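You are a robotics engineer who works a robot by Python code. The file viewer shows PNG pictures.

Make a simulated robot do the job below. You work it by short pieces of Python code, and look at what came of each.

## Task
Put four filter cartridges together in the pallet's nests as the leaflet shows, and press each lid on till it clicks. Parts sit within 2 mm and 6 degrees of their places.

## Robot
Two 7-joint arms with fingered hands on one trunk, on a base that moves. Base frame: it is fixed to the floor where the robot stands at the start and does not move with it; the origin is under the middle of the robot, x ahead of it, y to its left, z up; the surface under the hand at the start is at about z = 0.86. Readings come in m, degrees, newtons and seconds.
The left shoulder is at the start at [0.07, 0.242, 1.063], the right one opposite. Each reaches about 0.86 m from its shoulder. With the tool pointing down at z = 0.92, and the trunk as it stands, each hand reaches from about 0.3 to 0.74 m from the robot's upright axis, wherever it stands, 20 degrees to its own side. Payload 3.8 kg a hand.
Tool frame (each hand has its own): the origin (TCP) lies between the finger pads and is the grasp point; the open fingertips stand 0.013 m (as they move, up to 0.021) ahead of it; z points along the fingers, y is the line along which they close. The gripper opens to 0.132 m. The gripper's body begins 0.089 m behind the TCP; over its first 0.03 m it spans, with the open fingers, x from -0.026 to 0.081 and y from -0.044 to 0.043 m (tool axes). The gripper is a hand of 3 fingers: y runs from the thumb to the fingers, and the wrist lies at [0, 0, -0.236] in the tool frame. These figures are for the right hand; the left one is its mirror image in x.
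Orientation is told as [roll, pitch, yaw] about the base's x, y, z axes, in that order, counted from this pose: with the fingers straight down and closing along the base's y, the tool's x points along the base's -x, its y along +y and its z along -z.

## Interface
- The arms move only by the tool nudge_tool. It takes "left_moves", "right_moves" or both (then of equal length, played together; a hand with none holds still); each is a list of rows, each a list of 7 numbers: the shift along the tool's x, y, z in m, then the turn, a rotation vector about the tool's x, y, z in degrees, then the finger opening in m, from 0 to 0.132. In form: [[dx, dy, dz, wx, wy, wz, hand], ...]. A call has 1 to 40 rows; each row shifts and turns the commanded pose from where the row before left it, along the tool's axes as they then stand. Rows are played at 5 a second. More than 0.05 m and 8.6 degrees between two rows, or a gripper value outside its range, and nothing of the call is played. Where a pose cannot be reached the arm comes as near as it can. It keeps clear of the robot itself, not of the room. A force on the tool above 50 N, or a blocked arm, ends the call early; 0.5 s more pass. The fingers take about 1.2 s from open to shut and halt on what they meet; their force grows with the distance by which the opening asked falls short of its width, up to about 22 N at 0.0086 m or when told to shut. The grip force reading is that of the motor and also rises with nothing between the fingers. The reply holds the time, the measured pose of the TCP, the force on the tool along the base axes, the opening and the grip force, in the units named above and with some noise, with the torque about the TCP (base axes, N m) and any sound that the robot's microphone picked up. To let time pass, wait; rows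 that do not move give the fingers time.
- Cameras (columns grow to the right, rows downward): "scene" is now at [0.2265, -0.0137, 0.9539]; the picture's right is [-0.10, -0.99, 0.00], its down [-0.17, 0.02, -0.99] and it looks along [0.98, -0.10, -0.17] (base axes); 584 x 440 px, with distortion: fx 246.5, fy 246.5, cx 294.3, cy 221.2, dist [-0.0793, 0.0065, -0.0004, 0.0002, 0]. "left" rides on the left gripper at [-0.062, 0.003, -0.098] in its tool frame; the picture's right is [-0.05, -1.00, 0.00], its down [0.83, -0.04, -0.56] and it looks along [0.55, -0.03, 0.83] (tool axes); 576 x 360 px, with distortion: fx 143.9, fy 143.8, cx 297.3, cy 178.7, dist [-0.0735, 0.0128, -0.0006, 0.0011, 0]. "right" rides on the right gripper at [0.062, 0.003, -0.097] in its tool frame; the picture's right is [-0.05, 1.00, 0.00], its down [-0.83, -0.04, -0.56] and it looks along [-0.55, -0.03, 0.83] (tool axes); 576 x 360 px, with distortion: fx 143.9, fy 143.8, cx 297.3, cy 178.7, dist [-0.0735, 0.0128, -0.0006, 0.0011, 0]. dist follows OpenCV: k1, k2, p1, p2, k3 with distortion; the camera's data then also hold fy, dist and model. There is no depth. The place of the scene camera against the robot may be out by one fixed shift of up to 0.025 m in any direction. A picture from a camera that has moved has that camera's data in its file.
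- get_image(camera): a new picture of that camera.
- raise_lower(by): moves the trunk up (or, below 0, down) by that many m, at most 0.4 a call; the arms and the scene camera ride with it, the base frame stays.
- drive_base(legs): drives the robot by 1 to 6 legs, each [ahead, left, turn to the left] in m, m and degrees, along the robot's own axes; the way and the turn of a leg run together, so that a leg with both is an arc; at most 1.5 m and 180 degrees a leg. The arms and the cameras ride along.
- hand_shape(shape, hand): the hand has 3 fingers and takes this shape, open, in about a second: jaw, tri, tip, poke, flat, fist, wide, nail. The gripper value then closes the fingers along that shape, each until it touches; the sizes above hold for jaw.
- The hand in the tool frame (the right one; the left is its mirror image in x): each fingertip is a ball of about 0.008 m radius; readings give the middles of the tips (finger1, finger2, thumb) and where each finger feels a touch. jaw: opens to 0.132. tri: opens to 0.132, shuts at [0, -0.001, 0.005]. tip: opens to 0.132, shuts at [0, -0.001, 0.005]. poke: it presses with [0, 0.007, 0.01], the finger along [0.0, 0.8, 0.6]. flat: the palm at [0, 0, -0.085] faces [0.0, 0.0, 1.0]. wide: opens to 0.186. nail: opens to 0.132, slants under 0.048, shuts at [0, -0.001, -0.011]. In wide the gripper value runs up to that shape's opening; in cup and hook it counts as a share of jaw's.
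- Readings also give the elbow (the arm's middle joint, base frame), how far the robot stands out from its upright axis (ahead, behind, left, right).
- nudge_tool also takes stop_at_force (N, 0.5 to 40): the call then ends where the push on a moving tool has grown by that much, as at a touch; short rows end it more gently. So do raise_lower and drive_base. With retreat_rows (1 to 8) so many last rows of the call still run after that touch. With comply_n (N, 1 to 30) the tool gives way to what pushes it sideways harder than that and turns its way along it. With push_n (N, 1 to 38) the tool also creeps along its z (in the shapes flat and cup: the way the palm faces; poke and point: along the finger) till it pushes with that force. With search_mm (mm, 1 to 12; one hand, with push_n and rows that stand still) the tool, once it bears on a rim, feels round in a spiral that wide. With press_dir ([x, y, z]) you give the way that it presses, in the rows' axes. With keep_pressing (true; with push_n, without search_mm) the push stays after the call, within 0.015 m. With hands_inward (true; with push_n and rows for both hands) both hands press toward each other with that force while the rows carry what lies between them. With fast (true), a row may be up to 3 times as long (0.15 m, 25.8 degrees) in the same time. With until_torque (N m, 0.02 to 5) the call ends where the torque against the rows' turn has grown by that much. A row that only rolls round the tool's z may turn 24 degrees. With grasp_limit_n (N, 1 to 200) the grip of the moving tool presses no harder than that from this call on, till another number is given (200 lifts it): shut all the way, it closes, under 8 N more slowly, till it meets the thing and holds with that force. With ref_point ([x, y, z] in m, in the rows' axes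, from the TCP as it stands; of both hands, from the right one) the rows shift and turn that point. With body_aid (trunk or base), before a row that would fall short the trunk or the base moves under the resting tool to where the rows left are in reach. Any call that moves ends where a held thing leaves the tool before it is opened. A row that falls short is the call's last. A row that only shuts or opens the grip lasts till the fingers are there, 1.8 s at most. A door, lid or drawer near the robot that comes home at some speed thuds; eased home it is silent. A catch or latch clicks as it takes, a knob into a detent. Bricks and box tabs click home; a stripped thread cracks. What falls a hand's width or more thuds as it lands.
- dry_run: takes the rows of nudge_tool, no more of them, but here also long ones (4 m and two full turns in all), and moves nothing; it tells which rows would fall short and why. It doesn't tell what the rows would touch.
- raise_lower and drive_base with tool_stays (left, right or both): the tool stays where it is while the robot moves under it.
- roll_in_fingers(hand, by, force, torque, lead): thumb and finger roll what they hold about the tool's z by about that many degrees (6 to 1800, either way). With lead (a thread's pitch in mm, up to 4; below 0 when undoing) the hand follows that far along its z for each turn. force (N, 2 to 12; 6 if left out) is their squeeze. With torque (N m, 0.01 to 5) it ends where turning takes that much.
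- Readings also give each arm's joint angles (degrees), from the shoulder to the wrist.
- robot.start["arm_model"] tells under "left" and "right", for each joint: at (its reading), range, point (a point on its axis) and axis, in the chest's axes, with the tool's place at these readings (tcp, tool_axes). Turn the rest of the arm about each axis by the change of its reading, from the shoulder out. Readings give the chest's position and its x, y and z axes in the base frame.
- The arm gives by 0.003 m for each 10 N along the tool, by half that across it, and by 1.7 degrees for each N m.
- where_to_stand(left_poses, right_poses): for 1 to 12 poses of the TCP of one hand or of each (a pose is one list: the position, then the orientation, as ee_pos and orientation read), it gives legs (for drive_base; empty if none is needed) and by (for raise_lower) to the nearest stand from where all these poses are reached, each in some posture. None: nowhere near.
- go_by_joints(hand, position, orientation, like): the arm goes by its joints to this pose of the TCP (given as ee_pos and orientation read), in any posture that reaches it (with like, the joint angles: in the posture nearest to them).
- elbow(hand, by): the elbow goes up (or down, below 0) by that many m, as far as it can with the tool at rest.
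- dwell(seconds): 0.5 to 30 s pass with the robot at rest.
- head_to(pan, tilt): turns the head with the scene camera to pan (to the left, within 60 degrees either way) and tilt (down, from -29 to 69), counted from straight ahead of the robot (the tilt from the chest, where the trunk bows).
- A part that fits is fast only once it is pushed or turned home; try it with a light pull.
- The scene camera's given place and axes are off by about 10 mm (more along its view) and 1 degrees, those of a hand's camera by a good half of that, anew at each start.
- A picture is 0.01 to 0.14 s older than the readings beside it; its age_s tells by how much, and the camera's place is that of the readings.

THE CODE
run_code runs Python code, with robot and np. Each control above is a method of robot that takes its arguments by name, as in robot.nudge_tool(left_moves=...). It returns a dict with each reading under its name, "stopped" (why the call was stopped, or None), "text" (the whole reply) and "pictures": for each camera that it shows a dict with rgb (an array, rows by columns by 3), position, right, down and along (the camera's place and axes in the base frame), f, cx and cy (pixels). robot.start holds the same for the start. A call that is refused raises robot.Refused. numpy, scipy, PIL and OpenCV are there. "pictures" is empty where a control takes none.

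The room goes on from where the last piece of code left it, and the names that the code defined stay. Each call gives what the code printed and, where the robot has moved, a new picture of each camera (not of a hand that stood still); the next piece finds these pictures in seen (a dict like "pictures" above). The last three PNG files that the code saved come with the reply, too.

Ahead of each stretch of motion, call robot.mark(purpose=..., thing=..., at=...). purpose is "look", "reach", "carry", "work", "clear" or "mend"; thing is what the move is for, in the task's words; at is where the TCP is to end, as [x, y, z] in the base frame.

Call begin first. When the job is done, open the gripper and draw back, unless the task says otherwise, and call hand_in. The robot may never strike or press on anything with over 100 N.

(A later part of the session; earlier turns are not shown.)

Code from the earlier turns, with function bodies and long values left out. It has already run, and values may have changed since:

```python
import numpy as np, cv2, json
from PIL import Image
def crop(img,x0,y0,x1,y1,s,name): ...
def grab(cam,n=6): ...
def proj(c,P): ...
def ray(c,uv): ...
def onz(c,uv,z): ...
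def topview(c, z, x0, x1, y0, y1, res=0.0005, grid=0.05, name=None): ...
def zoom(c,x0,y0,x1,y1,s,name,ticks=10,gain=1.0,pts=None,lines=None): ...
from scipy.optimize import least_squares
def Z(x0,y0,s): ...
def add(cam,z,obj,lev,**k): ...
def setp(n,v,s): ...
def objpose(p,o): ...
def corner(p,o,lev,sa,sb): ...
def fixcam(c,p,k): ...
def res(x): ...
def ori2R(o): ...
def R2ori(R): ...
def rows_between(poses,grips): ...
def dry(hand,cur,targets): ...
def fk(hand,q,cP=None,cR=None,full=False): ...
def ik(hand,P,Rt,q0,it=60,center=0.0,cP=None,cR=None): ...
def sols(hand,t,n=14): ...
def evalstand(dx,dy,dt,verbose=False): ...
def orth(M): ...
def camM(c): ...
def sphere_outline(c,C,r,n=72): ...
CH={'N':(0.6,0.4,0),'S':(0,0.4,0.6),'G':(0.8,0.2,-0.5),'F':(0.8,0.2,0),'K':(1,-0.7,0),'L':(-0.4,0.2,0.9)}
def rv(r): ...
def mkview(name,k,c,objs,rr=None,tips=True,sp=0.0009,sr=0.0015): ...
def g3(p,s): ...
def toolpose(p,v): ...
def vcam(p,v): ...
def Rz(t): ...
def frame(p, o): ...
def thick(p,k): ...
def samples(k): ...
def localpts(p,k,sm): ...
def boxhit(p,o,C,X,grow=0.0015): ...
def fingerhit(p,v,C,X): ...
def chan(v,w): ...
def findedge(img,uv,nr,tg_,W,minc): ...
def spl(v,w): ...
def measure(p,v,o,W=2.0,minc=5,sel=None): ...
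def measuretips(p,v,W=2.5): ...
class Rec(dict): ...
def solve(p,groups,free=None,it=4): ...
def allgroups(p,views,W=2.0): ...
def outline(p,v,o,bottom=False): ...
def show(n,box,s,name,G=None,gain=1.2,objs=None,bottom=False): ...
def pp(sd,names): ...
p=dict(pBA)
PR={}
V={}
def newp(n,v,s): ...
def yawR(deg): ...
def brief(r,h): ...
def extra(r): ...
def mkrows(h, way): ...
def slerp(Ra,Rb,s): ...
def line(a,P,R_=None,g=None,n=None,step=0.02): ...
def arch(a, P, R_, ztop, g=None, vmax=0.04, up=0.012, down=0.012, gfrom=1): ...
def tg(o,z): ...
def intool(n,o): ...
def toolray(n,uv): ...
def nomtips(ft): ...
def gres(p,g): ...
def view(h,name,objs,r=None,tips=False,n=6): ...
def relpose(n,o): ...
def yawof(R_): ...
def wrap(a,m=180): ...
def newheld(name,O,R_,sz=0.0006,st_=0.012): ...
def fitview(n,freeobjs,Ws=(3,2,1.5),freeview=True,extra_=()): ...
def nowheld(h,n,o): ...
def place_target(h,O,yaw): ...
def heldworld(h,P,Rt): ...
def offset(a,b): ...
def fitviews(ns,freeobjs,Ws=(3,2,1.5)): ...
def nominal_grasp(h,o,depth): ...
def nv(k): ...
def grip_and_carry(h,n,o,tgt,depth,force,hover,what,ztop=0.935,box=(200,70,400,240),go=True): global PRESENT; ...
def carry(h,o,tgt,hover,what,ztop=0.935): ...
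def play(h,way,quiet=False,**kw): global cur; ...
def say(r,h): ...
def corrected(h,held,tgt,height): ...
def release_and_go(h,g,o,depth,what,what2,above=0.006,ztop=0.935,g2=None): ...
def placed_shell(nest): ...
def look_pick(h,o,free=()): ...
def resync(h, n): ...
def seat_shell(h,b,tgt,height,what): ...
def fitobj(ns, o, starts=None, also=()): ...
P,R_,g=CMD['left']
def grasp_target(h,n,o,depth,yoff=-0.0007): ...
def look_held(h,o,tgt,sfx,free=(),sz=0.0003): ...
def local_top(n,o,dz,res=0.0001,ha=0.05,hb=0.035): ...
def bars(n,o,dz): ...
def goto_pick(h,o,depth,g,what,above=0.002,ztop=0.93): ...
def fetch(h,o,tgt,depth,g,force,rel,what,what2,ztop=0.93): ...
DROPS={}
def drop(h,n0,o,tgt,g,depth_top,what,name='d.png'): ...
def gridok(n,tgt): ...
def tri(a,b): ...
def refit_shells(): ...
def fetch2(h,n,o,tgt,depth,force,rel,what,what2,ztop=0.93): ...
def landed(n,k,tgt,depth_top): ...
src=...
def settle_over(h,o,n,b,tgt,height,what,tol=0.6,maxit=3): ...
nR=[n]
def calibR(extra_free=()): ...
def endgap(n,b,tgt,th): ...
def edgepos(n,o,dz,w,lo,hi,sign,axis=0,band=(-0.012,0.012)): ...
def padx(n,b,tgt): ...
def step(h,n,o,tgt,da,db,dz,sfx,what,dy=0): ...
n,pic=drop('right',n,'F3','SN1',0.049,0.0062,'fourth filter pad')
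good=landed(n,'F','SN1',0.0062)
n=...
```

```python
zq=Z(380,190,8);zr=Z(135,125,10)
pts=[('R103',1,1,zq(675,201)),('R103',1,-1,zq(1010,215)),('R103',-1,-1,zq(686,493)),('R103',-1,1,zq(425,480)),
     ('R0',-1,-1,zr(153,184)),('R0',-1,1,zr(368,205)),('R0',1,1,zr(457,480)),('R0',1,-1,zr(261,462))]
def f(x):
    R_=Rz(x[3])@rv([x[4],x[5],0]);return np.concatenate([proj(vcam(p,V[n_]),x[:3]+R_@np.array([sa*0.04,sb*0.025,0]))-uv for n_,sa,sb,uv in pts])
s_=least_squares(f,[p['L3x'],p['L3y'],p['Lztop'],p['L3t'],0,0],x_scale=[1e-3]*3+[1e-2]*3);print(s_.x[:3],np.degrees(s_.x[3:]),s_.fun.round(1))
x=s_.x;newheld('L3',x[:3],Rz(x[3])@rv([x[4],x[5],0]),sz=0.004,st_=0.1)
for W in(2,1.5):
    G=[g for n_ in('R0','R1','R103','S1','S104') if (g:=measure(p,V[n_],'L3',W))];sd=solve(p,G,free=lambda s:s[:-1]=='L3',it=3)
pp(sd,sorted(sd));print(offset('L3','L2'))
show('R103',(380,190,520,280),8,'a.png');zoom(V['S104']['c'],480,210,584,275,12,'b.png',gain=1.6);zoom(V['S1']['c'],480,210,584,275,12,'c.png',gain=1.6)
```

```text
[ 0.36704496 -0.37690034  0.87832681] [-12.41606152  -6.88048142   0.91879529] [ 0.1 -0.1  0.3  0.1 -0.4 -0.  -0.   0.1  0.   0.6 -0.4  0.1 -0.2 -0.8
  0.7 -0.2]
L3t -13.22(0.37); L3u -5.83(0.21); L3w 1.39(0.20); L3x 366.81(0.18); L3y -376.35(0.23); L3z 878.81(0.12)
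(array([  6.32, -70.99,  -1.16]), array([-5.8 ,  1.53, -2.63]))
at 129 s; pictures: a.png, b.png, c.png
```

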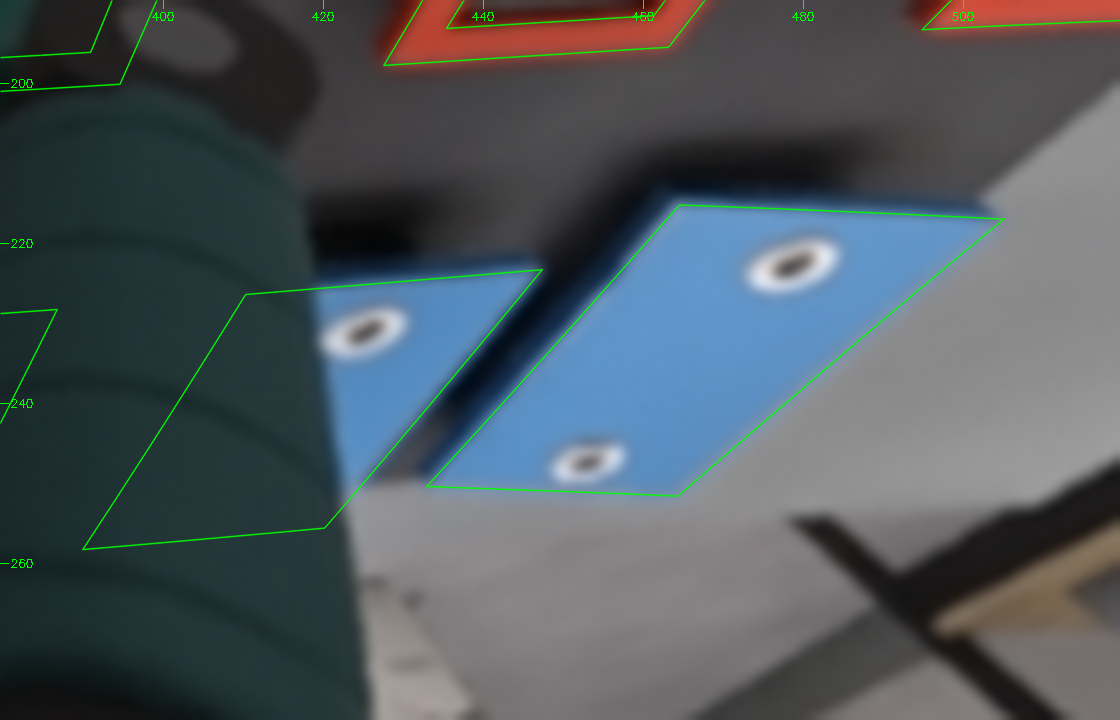

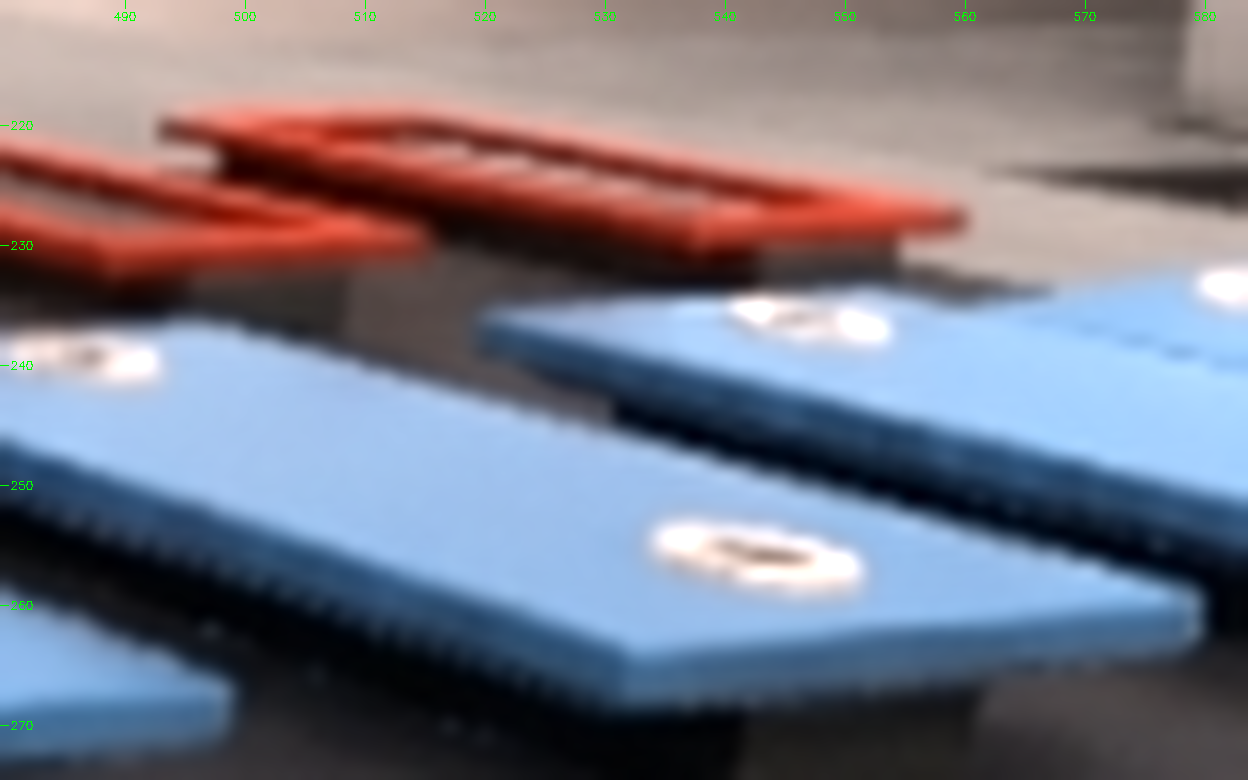

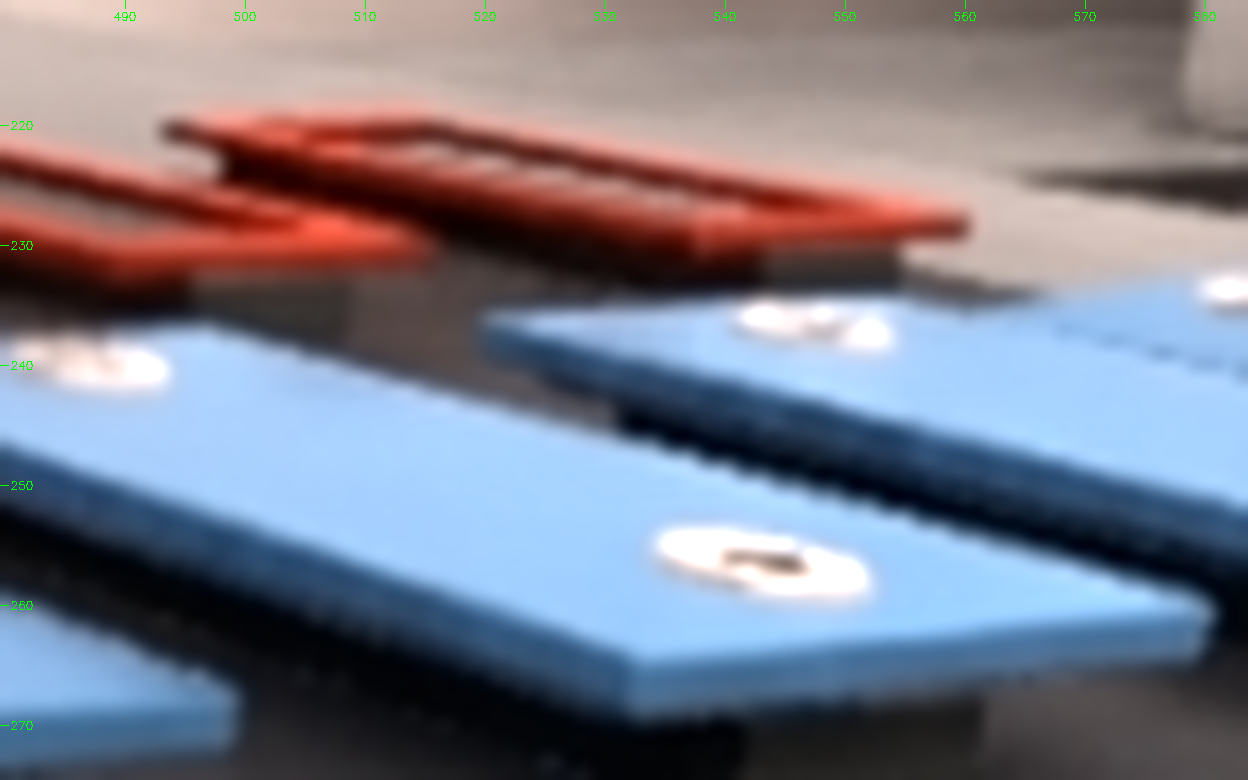

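```python
n='R103';AIM={}
n,b,ok=fetch2('right',n,'K0','SN2',0.0010,4,0.0138,'first gasket','first gasket into the far left shell');print(ok)
def gasketxy(n,b,tgt,dz=None):
    d=offset(b,tgt)[0] if b else np.array([0,0,dz]);w=CH['K'];z=d[2]*1e-3
    e=[edgepos(n,tgt,z-0.0013,w,d[0]+34,d[0]+39,-1),edgepos(n,tgt,z,w,d[0]+28,d[0]+33,1),edgepos(n,tgt,z-0.0013,w,d[0]-33,d[0]-27,-1),edgepos(n,tgt,z,w,d[0]-39,d[0]-34,1)]
    f=[edgepos(n,tgt,z,w,d[1]+s_*q-2.3,d[1]+s_*q+2.3,sg,axis=1,band=(-0.031,-0.024) if q>18 else(-0.02,0.02)) for s_,q,sg in((1,21,-1),(1,15,1),(-1,15,-1),(-1,21,1))]
    print('gasket edges',np.round(e,1),np.round(f,1),'middle',round((e[1]+e[3])/2+3.05,2),round((f[1]+f[2])/2,2))
gasketxy(n,b,'SN2')
```

```text
t 130.5 pos [0.522, -0.1686, 0.8818] err [1.2 2.4 1.3] ori [0.1, -0.2, 169.1] F [-1.1, 0.3, 0.1] w 0.0381 3.6 q [122, 63, -88, 101, -78, 82, -26] ['right_mean force: [0.1, -0.08, 0.24]', 'right_touch: [[0.0121, 0.0223, 0.0046], [-0.0122, 0.022, 0.0047], [0.0002, -0.02, 0.0042]]']
in hand (array([1.05, 0.53, 3.17]), array([ 0.48,  0.08, -0.02]))
t 133.2 pos [0.5584, 0.0587, 0.9124] err [-0.1  2.8  1.2] ori [-0.1, 0.2, 169.7] F [0.0, 0.8, -1.3] w 0.0382 4.1 q [132, 27, -87, 73, -72, 85, -17] ['right_touch: [[0.0119, 0.0223, 0.0044], [-0.0124, 0.0222, 0.0052], [0.0003, -0.0199, 0.004]]']
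R106 S107 in hand (array([1.23, 0.5 , 2.99]), array([0.46, 0.18, 0.04])) to target (array([-0.19,  1.56, 12.91]), array([ 0.49, -0.4 ,  0.18]))
step [ 0.   -1.55 -2.28] 0
t 133.7 pos [0.5601, 0.0567, 0.9096] err [1.9 0.8 0.6] ori [-0.2, 0.1, 169.7] F [-0.7, -1.1, -0.7] w 0.0382 3.3 q [132, 27, -87, 74, -72, 85, -17] ['right_touch: [[0.0112, 0.0219, 0.0047], [-0.012, 0.0213, 0.0046], [0.0001, -0.0195, 0.0037]]']
R108 S109 in hand (array([1.25, 0.48, 2.97]), array([ 0.5 ,  0.12, -0.05])) to target (array([ 0.88, -0.56, 10.99]), array([ 0.58, -0.31,  0.24]))
step [-1.11  0.57  0.  ] 0
t 134.2 pos [0.5568, 0.0575, 0.9083] err [-1.3  1.6 -1.1] ori [-0.1, 0.1, 169.7] F [0.9, -0.1, 0.3] w 0.0382 4.1 q [132, 27, -87, 74, -72, 85, -16] ['right_touch: [[0.012, 0.0222, 0.0044], [-0.0124, 0.0225, 0.0052], [0.0005, -0.0202, 0.0041]]']
R110 S111 in hand (array([1.23, 0.44, 2.9 ]), array([ 0.51,  0.13, -0.04])) to target (array([-0.89,  0.3 , 10.84]), array([ 0.58, -0.34,  0.18]))
step [ 0.66 -0.29  0.  ] 0
t 134.7 pos [0.5593, 0.0575, 0.909] err [ 1.2  1.6 -0.2] ori [-0.1, 0.1, 169.7] F [0.6, -0.9, 0.2] w 0.0382 3.7 q [132, 27, -87, 73, -72, 85, -17] ['right_touch: [[0.012, 0.0221, 0.0041], [-0.0119, 0.0225, 0.0043], [0.0, -0.0202, 0.0033]]']
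R112 S113 in hand (array([1.28, 0.46, 2.9 ]), array([ 0.51,  0.09, -0.02])) to target (array([ 0.04,  0.43, 11.04]), array([ 0.58, -0.28,  0.22]))
True
gasket edges [ 35.9  30.5 -31.  -36.6] [ 21.5  15.8 -15.1 -20.4] middle -0.0 0.35
at 135 s; pictures: scene, right, a.png, b.png, c.png
```

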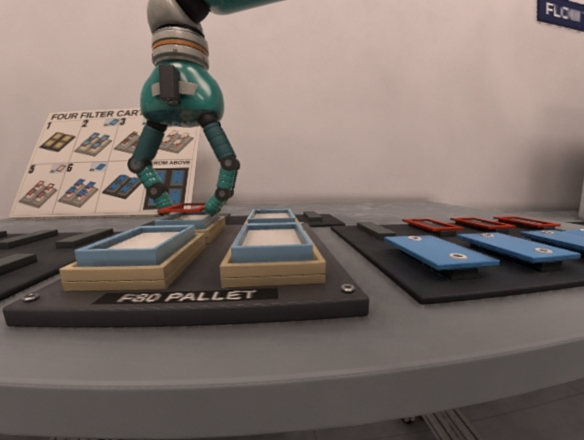

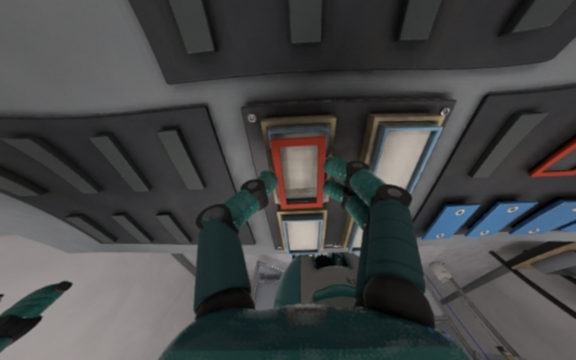

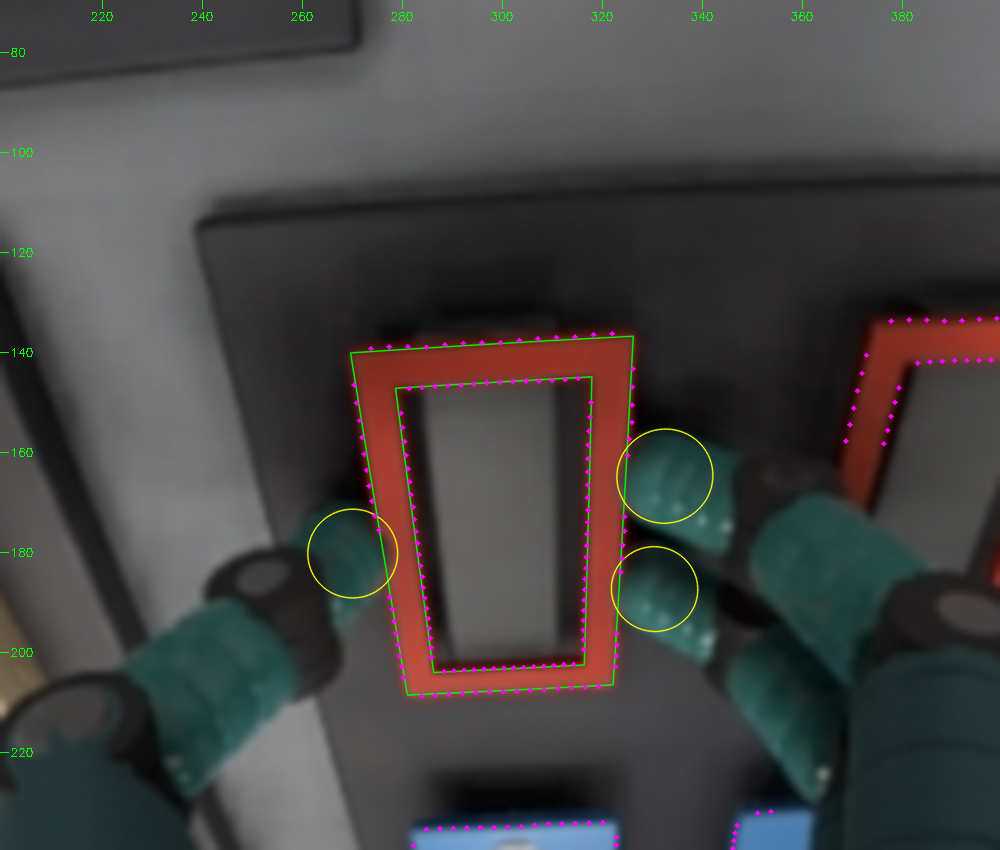

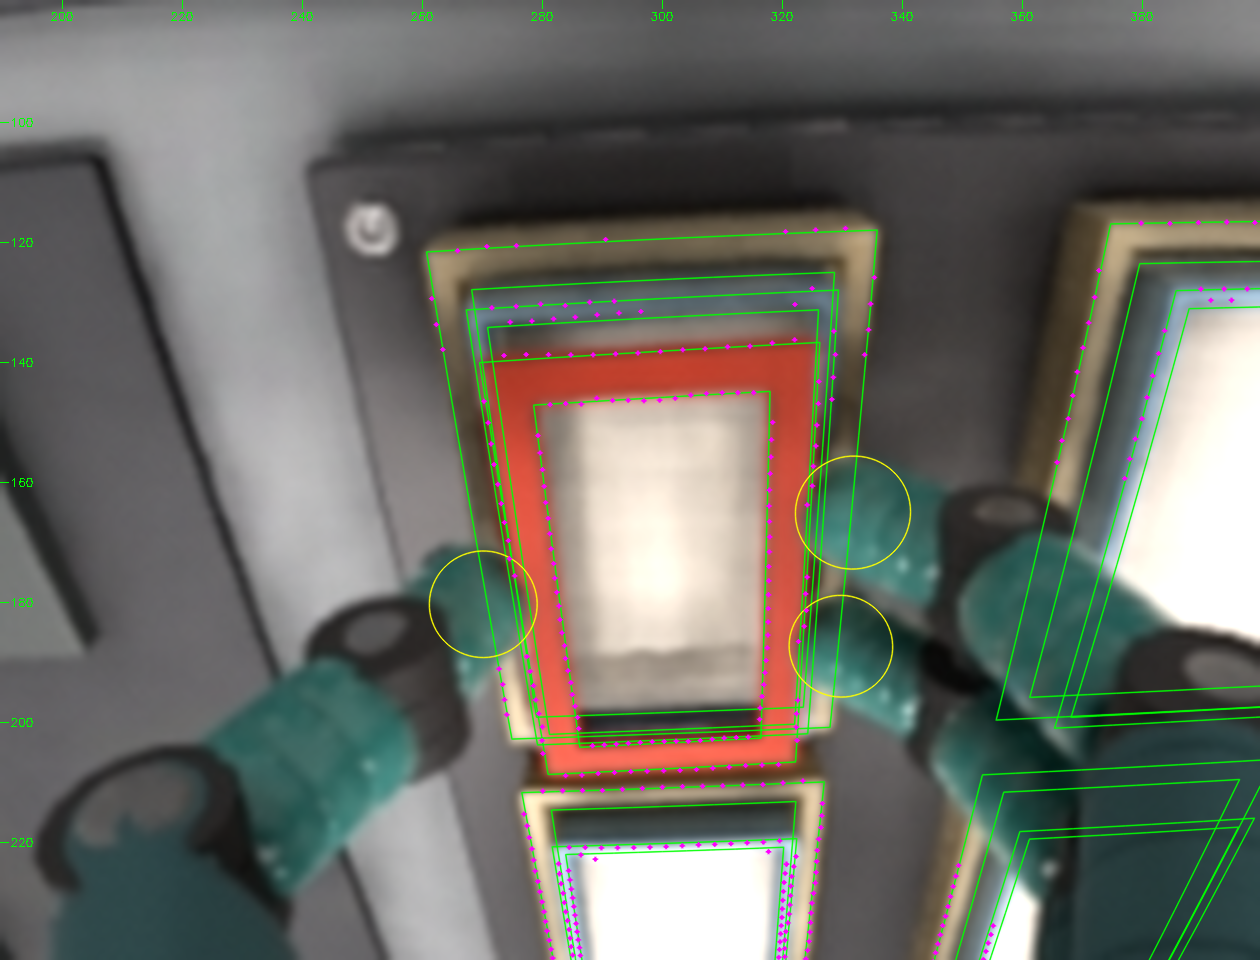

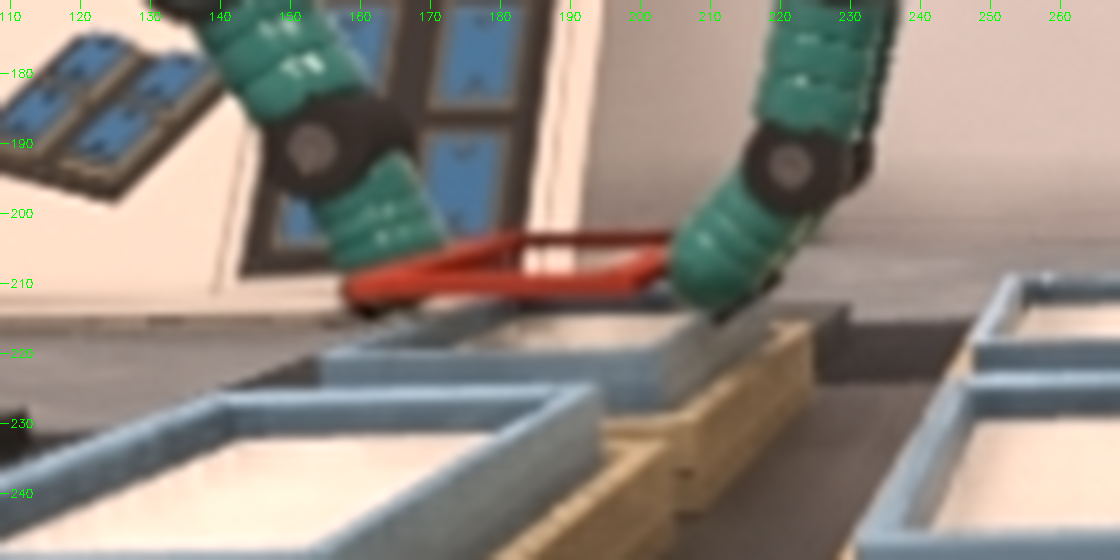

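```python
exec(src.replace("step=np.array([-d[0],-d[1],-dz])*1e-3","step=np.array([-d[0],-d[1],-dz])*1e-3;L_=np.linalg.norm(step[:2]);step[:2]*=max(0.62,1-0.0006/max(L_,1e-6))").replace("<0.00025","<0.00015"))
n,pic=drop('right',n,'K0','SN2',0.049,0.0028,'first gasket')
good=landed(n,'K','SN2',0.0028);print(good)
if good:
    n,b,ok=fetch('right','K1','SN0',0.0010,0.056,4,0.0138,'second gasket','second gasket into the near left shell');print(ok);gasketxy(n,b,'SN0')
    Image.fromarray(pic).save('d.png')
```

```text
t 135.7 pos [0.5593, 0.0575, 0.9088] err [ 0.9  1.2 -0.5] ori [-0.1, 0.1, 169.7] F [-0.3, 0.1, -1.1] w 0.047 0.0 q [132, 27, -87, 73, -72, 85, -17] ['right_mean force: [0.21, -0.05, 0.01]']
R114 shell to nest (array([ 0.89, -0.07,  9.4 ]), array([-0.  ,  0.  ,  0.34]))
KN2 landed [-0.49  0.22 -2.8 ] [-0.   -0.01  0.19] to nest [0.4  0.15] edge rms 1.18 130
True
t 138.7 pos [0.5074, -0.2504, 0.8806] err [ 0.8 -0.6 -1.9] ori [-0.1, -0.1, 169.1] F [-0.7, 0.2, -0.2] w 0.0551 0.0 q [120, 75, -88, 104, -78, 82, -36] []
R115 S116 K1 in tool (array([-0.  , -4.04,  4.17]), array([-0.08,  0.  , -0.03]))
Traceback (most recent call last):
  File "code61", line 6, in <module>
    n,b,ok=fetch('right','K1','SN0',0.0010,0.056,4,0.0138,'second gasket','second gasket into the near left shell');print(ok);gasketxy(n,b,'SN0')
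           ~~~~~^^^^^^^^^^^^^^^^^^^^^^^^^^^^^^^^^^^^^^^^^^^^^^^^^^^^^^^^^^^^^^^^^^^^^^^^^^^^^^^^^^^^^^^^^^^^^^^^^^^
  File "code42", line 9, in fetch
    d,a=intool(n,o);assert abs(d[0])<4 and abs(d[1])<4 and abs(a[2])<3,(d,a)
                           ^^^^^^^^^^^^^^^^^^^^^^^^^^^^^^^^^^^^^^^^^^^
AssertionError: (array([-0.  , -4.04,  4.17]), array([-0.08,  0.  , -0.03]))
at 139 s; pictures: scene, right, d.png
```

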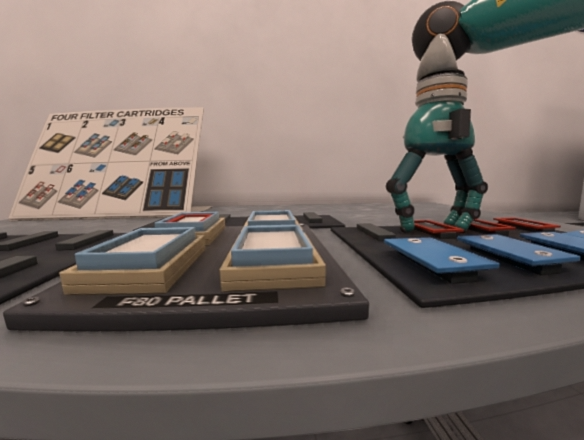

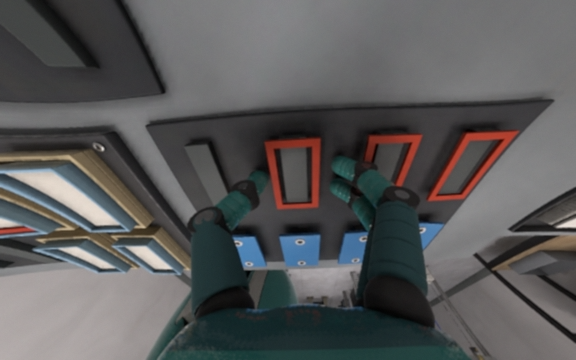

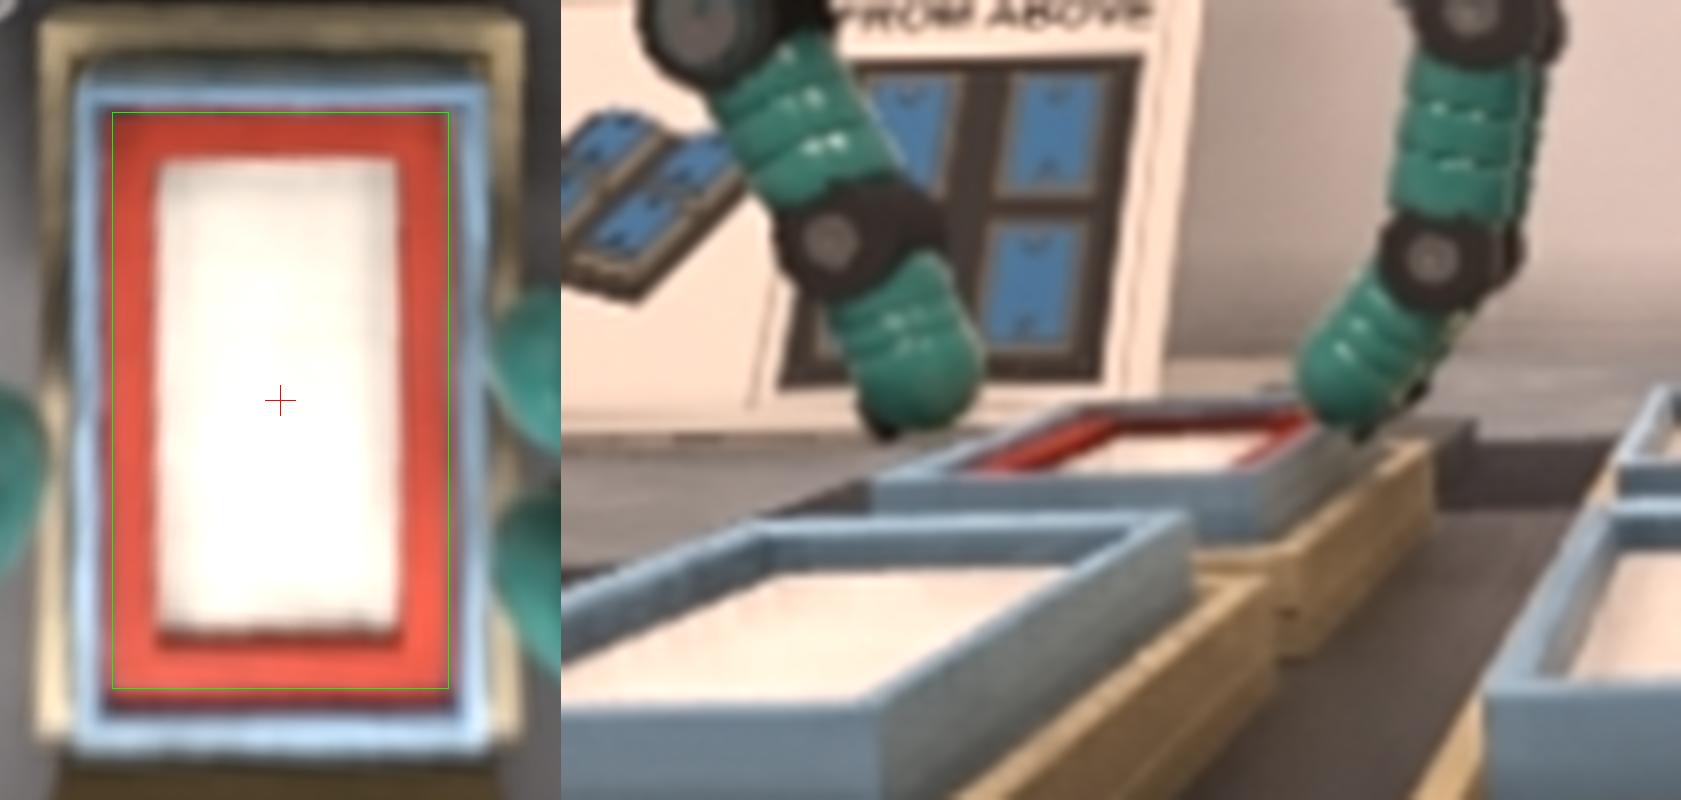

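```python
n='R115';print(p['K1x'],p['K1y'],np.degrees(p['K1t']))
def grasp_target(h,n,o,depth,yoff=-0.0006):
    v=V[n];P,Rt=toolpose(p,v);O,R_=frame(p,o);Pc,Rc,_=v['cmd']
    dyaw=wrap(yawof(R_)-yawof(Rt))
    if abs(dyaw)<0.7: dyaw=0
    Rn=Rz(np.radians(dyaw))@Rt
    d=(O-[0,0,depth]-Rn@np.array([0,yoff,0.0046])-P)@Rn
    if abs(d[0])<0.0014: d[0]=0
    if abs(d[1])<0.0007: d[1]=0
    L_=np.linalg.norm(d[:2]);d[:2]*=max(0.62,1-0.0006/max(L_,1e-6))
    return Pc+Rn@d,Rz(np.radians(dyaw))@Rc
n,b,ok=fetch2('right',n,'K1','SN0',0.0010,4,0.0138,'second gasket','second gasket into the near left shell');print(ok);gasketxy(n,b,'SN0')
```

```text
0.5069851121342795 -0.2491688181767643 -10.835786111070393
t 140.4 pos [0.5074, -0.2475, 0.8817] err [0.6 2.9 1.2] ori [-0.1, 0.0, 169.1] F [-0.6, -0.2, 0.0] w 0.0388 4.2 q [120, 74, -88, 104, -78, 82, -35] ['right_mean force: [-0.16, 0.1, 0.13]', 'right_touch: [[0.0119, 0.0221, 0.0049], [-0.0115, 0.0219, 0.005], [-0.0006, -0.0201, 0.0041]]']
in hand (array([-0.35,  0.51,  3.3 ]), array([ 0.63,  0.13, -0.09]))
t 143.6 pos [0.4538, 0.0806, 0.9137] err [0.6 4.4 2.5] ori [-0.1, 0.0, 169.1] F [0.1, 0.0, -0.2] w 0.0383 4.2 q [135, 31, -86, 97, -71, 81, 4] ['right_touch: [[0.0121, 0.022, 0.0043], [-0.0124, 0.022, 0.0046], [0.0, -0.0195, 0.004]]']
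R118 S119 in hand (array([-0.14,  0.54,  3.02]), array([0.71, 0.65, 0.23])) to target (array([-0.85,  2.93, 15.05]), array([ 0.76, -0.46, -0.35]))
step [ 0.6  -2.4  -4.55] 0
t 144.3 pos [0.4551, 0.0773, 0.909] err [2.3 0.5 0.1] ori [-0.1, 0.0, 169.1] F [-0.6, -0.4, -0.8] w 0.0383 4.6 q [135, 31, -86, 98, -72, 80, 4] ['right_touch: [[0.0124, 0.0221, 0.0049], [-0.0121, 0.0224, 0.0047], [0.0001, -0.0202, 0.0044]]']
R120 S121 in hand (array([-0.27,  0.53,  3.36]), array([ 0.65,  0.38, -0.02])) to target (array([0.09, 0.17, 9.97]), array([ 0.71, -0.25, -0.05]))
True
gasket edges [ 36.   31.3 -30.8 -36.5] [ 21.5  15.5 -15.4 -20.6] middle 0.45 0.05
at 144 s; pictures: scene, right, a.png, b.png, c.png
```

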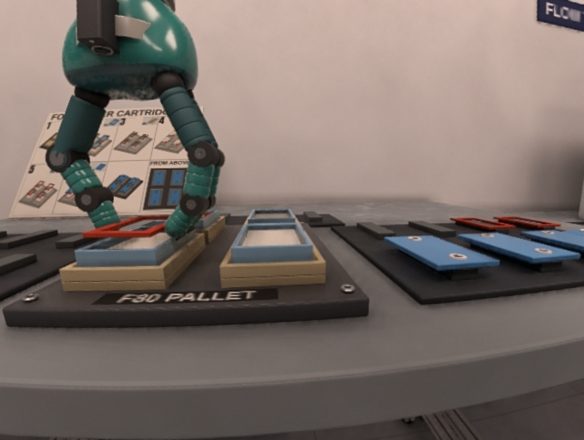

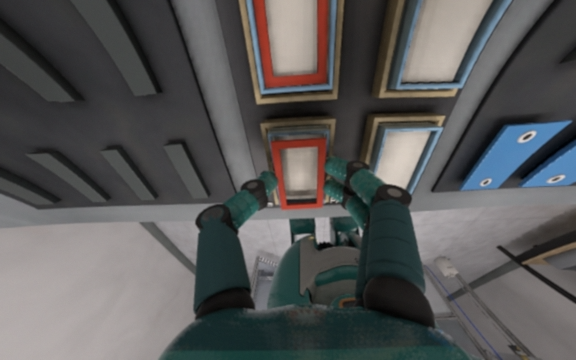

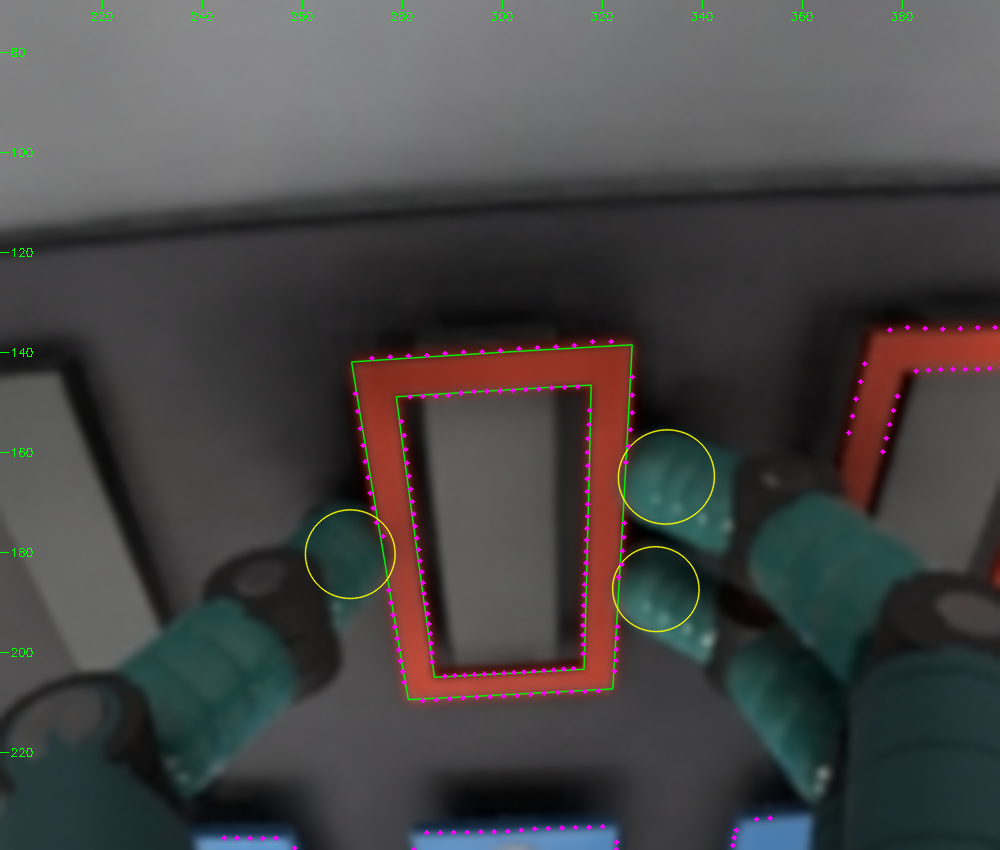

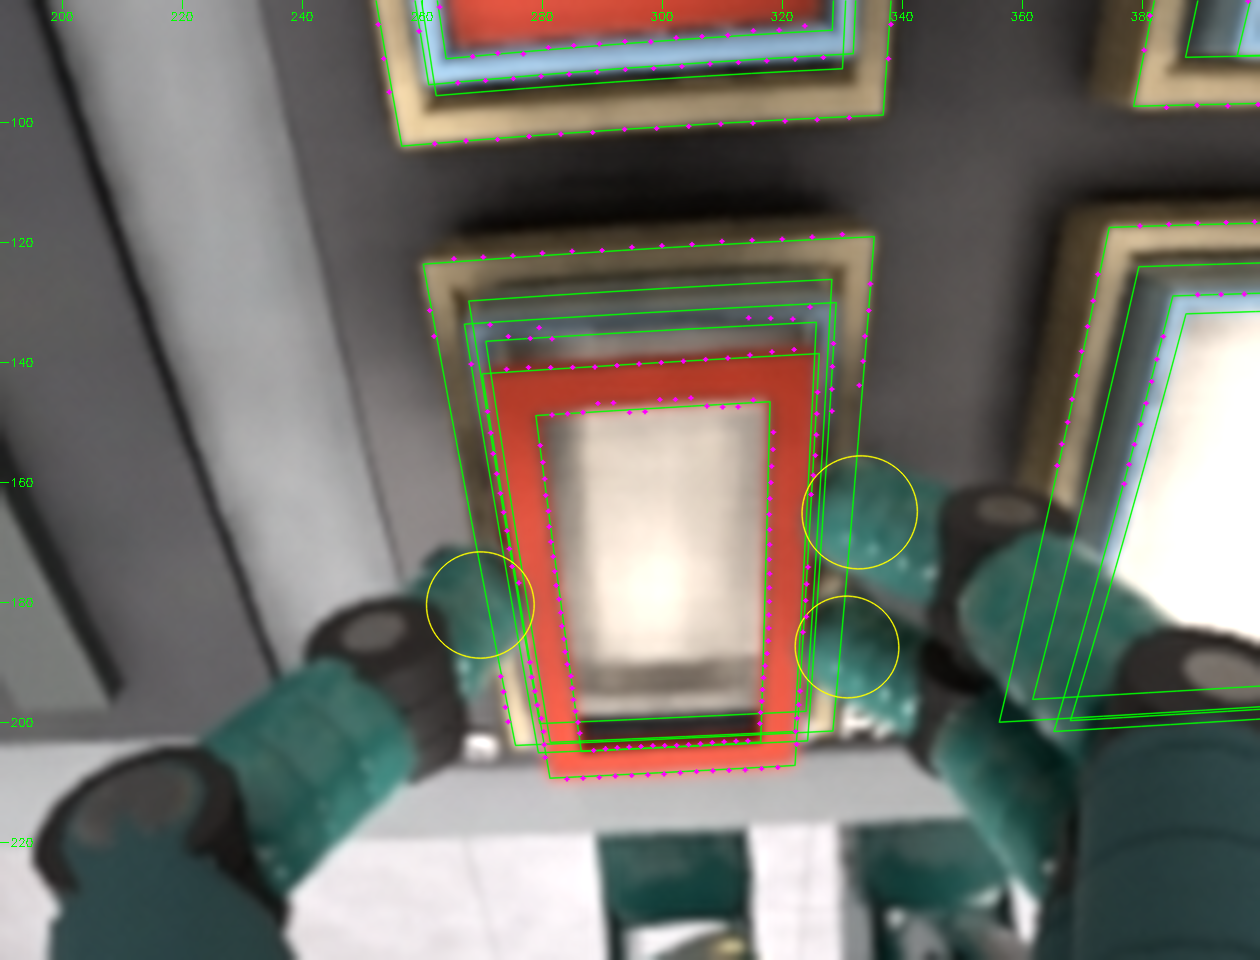

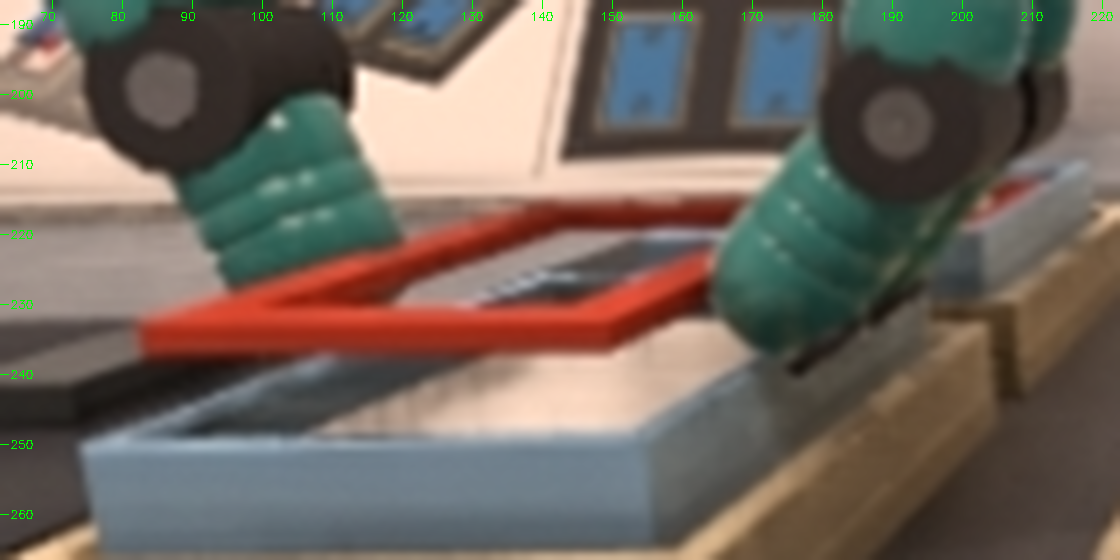

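```python
def fetch(h,o,tgt,depth,g,force,rel,what,what2,ztop=0.93):
    n=goto_pick(h,o,depth,g,what,ztop=ztop,above=0.003)
    d,a=intool(n,o);assert abs(d[0])<5 and abs(d[1])<5.5 and abs(a[2])<3,(d,a)
    return fetch2(h,n,o,tgt,depth,force,rel,what,what2,ztop)
n,pic=drop('right',n,'K1','SN0',0.049,0.0028,'second gasket')
good=landed(n,'K','SN0',0.0028);print(good)
if good:
    n,b,ok=fetch('right','K2','SN3',0.0010,0.056,4,0.0138,'third gasket','third gasket into the far right shell');print(ok);gasketxy(n,b,'SN3')
    Image.fromarray(pic).save('d.png')
```

```text
t 145.3 pos [0.4551, 0.0774, 0.9091] err [1.9 1.  0.4] ori [-0.1, 0.0, 169.1] F [0.0, 0.6, -0.1] w 0.0482 0.1 q [135, 31, -86, 98, -72, 80, 4] ['right_mean force: [0.0, 0.27, 0.08]']
R122 shell to nest (array([0.32, 0.14, 9.4 ]), array([0.  , 0.  , 0.05]))
KN0 landed [-0.38 -0.07 -2.74] [-0.   0.  -0.1] to nest [-0.06  0.07] edge rms 1.11 130
True
t 148.9 pos [0.4916, -0.328, 0.8825] err [-0.1  0.5 -1. ] ori [-0.1, 0.0, 169.1] F [0.6, -0.1, 0.1] w 0.0551 0.1 q [119, 84, -90, 102, -77, 82, -47] []
R123 S124 K2 in tool (array([-0.11, -2.29,  5.57]), array([-0.09, -0.06, -0.03]))
t 150.7 pos [0.4933, -0.3263, 0.881] err [1.4 2.8 0.5] ori [-0.1, 0.0, 169.1] F [0.5, -0.5, -0.3] w 0.0383 3.9 q [119, 84, -90, 102, -77, 81, -47] ['right_mean force: [0.16, -0.26, 0.67]', 'right_touch: [[0.0122, 0.0202, 0.006], [-0.0112, 0.0217, 0.0053], [0.0007, -0.0225, 0.0039]]']
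in hand (array([-0.4 , -0.7 ,  3.44]), array([0.22, 0.04, 0.1 ]))
t 153.8 pos [0.5409, -0.0375, 0.9108] err [ 0.3  2.2 -0.4] ori [-0.1, -0.1, 169.6] F [-0.9, 0.0, 0.4] w 0.0377 3.7 q [129, 44, -86, 90, -74, 84, -17] ['right_touch: [[0.0123, 0.0204, 0.0052], [-0.0123, 0.021, 0.0041], [-0.0009, -0.0212, 0.0038]]']
R126 S127 in hand (array([-0.44, -0.63,  3.75]), array([0.16, 0.41, 0.25])) to target (array([-0.79,  0.43, 12.61]), array([ 0.19, -0.39, -0.11]))
step [ 0.55 -0.28 -2.25] 0
t 154.2 pos [0.5417, -0.039, 0.9096] err [1.2 0.5 0.1] ori [-0.1, -0.1, 169.7] F [-0.1, 0.7, -0.3] w 0.0377 3.9 q [129, 44, -86, 90, -74, 84, -18] ['right_touch: [[0.0123, 0.0213, 0.005], [-0.0124, 0.0212, 0.0047], [0.0002, -0.022, 0.004]]']
R128 S129 in hand (array([-0.38, -0.68,  3.6 ]), array([0.16, 0.31, 0.28])) to target (array([ 0.16,  0.49, 10.75]), array([ 0.17, -0.28,  0.02]))
True
gasket edges [ 36.1  31.4 -30.9 -36.3] [ 21.7  15.9 -15.1 -20.7] middle 0.6 0.4
at 154 s; pictures: scene, right, b.png, c.png, d.png
```

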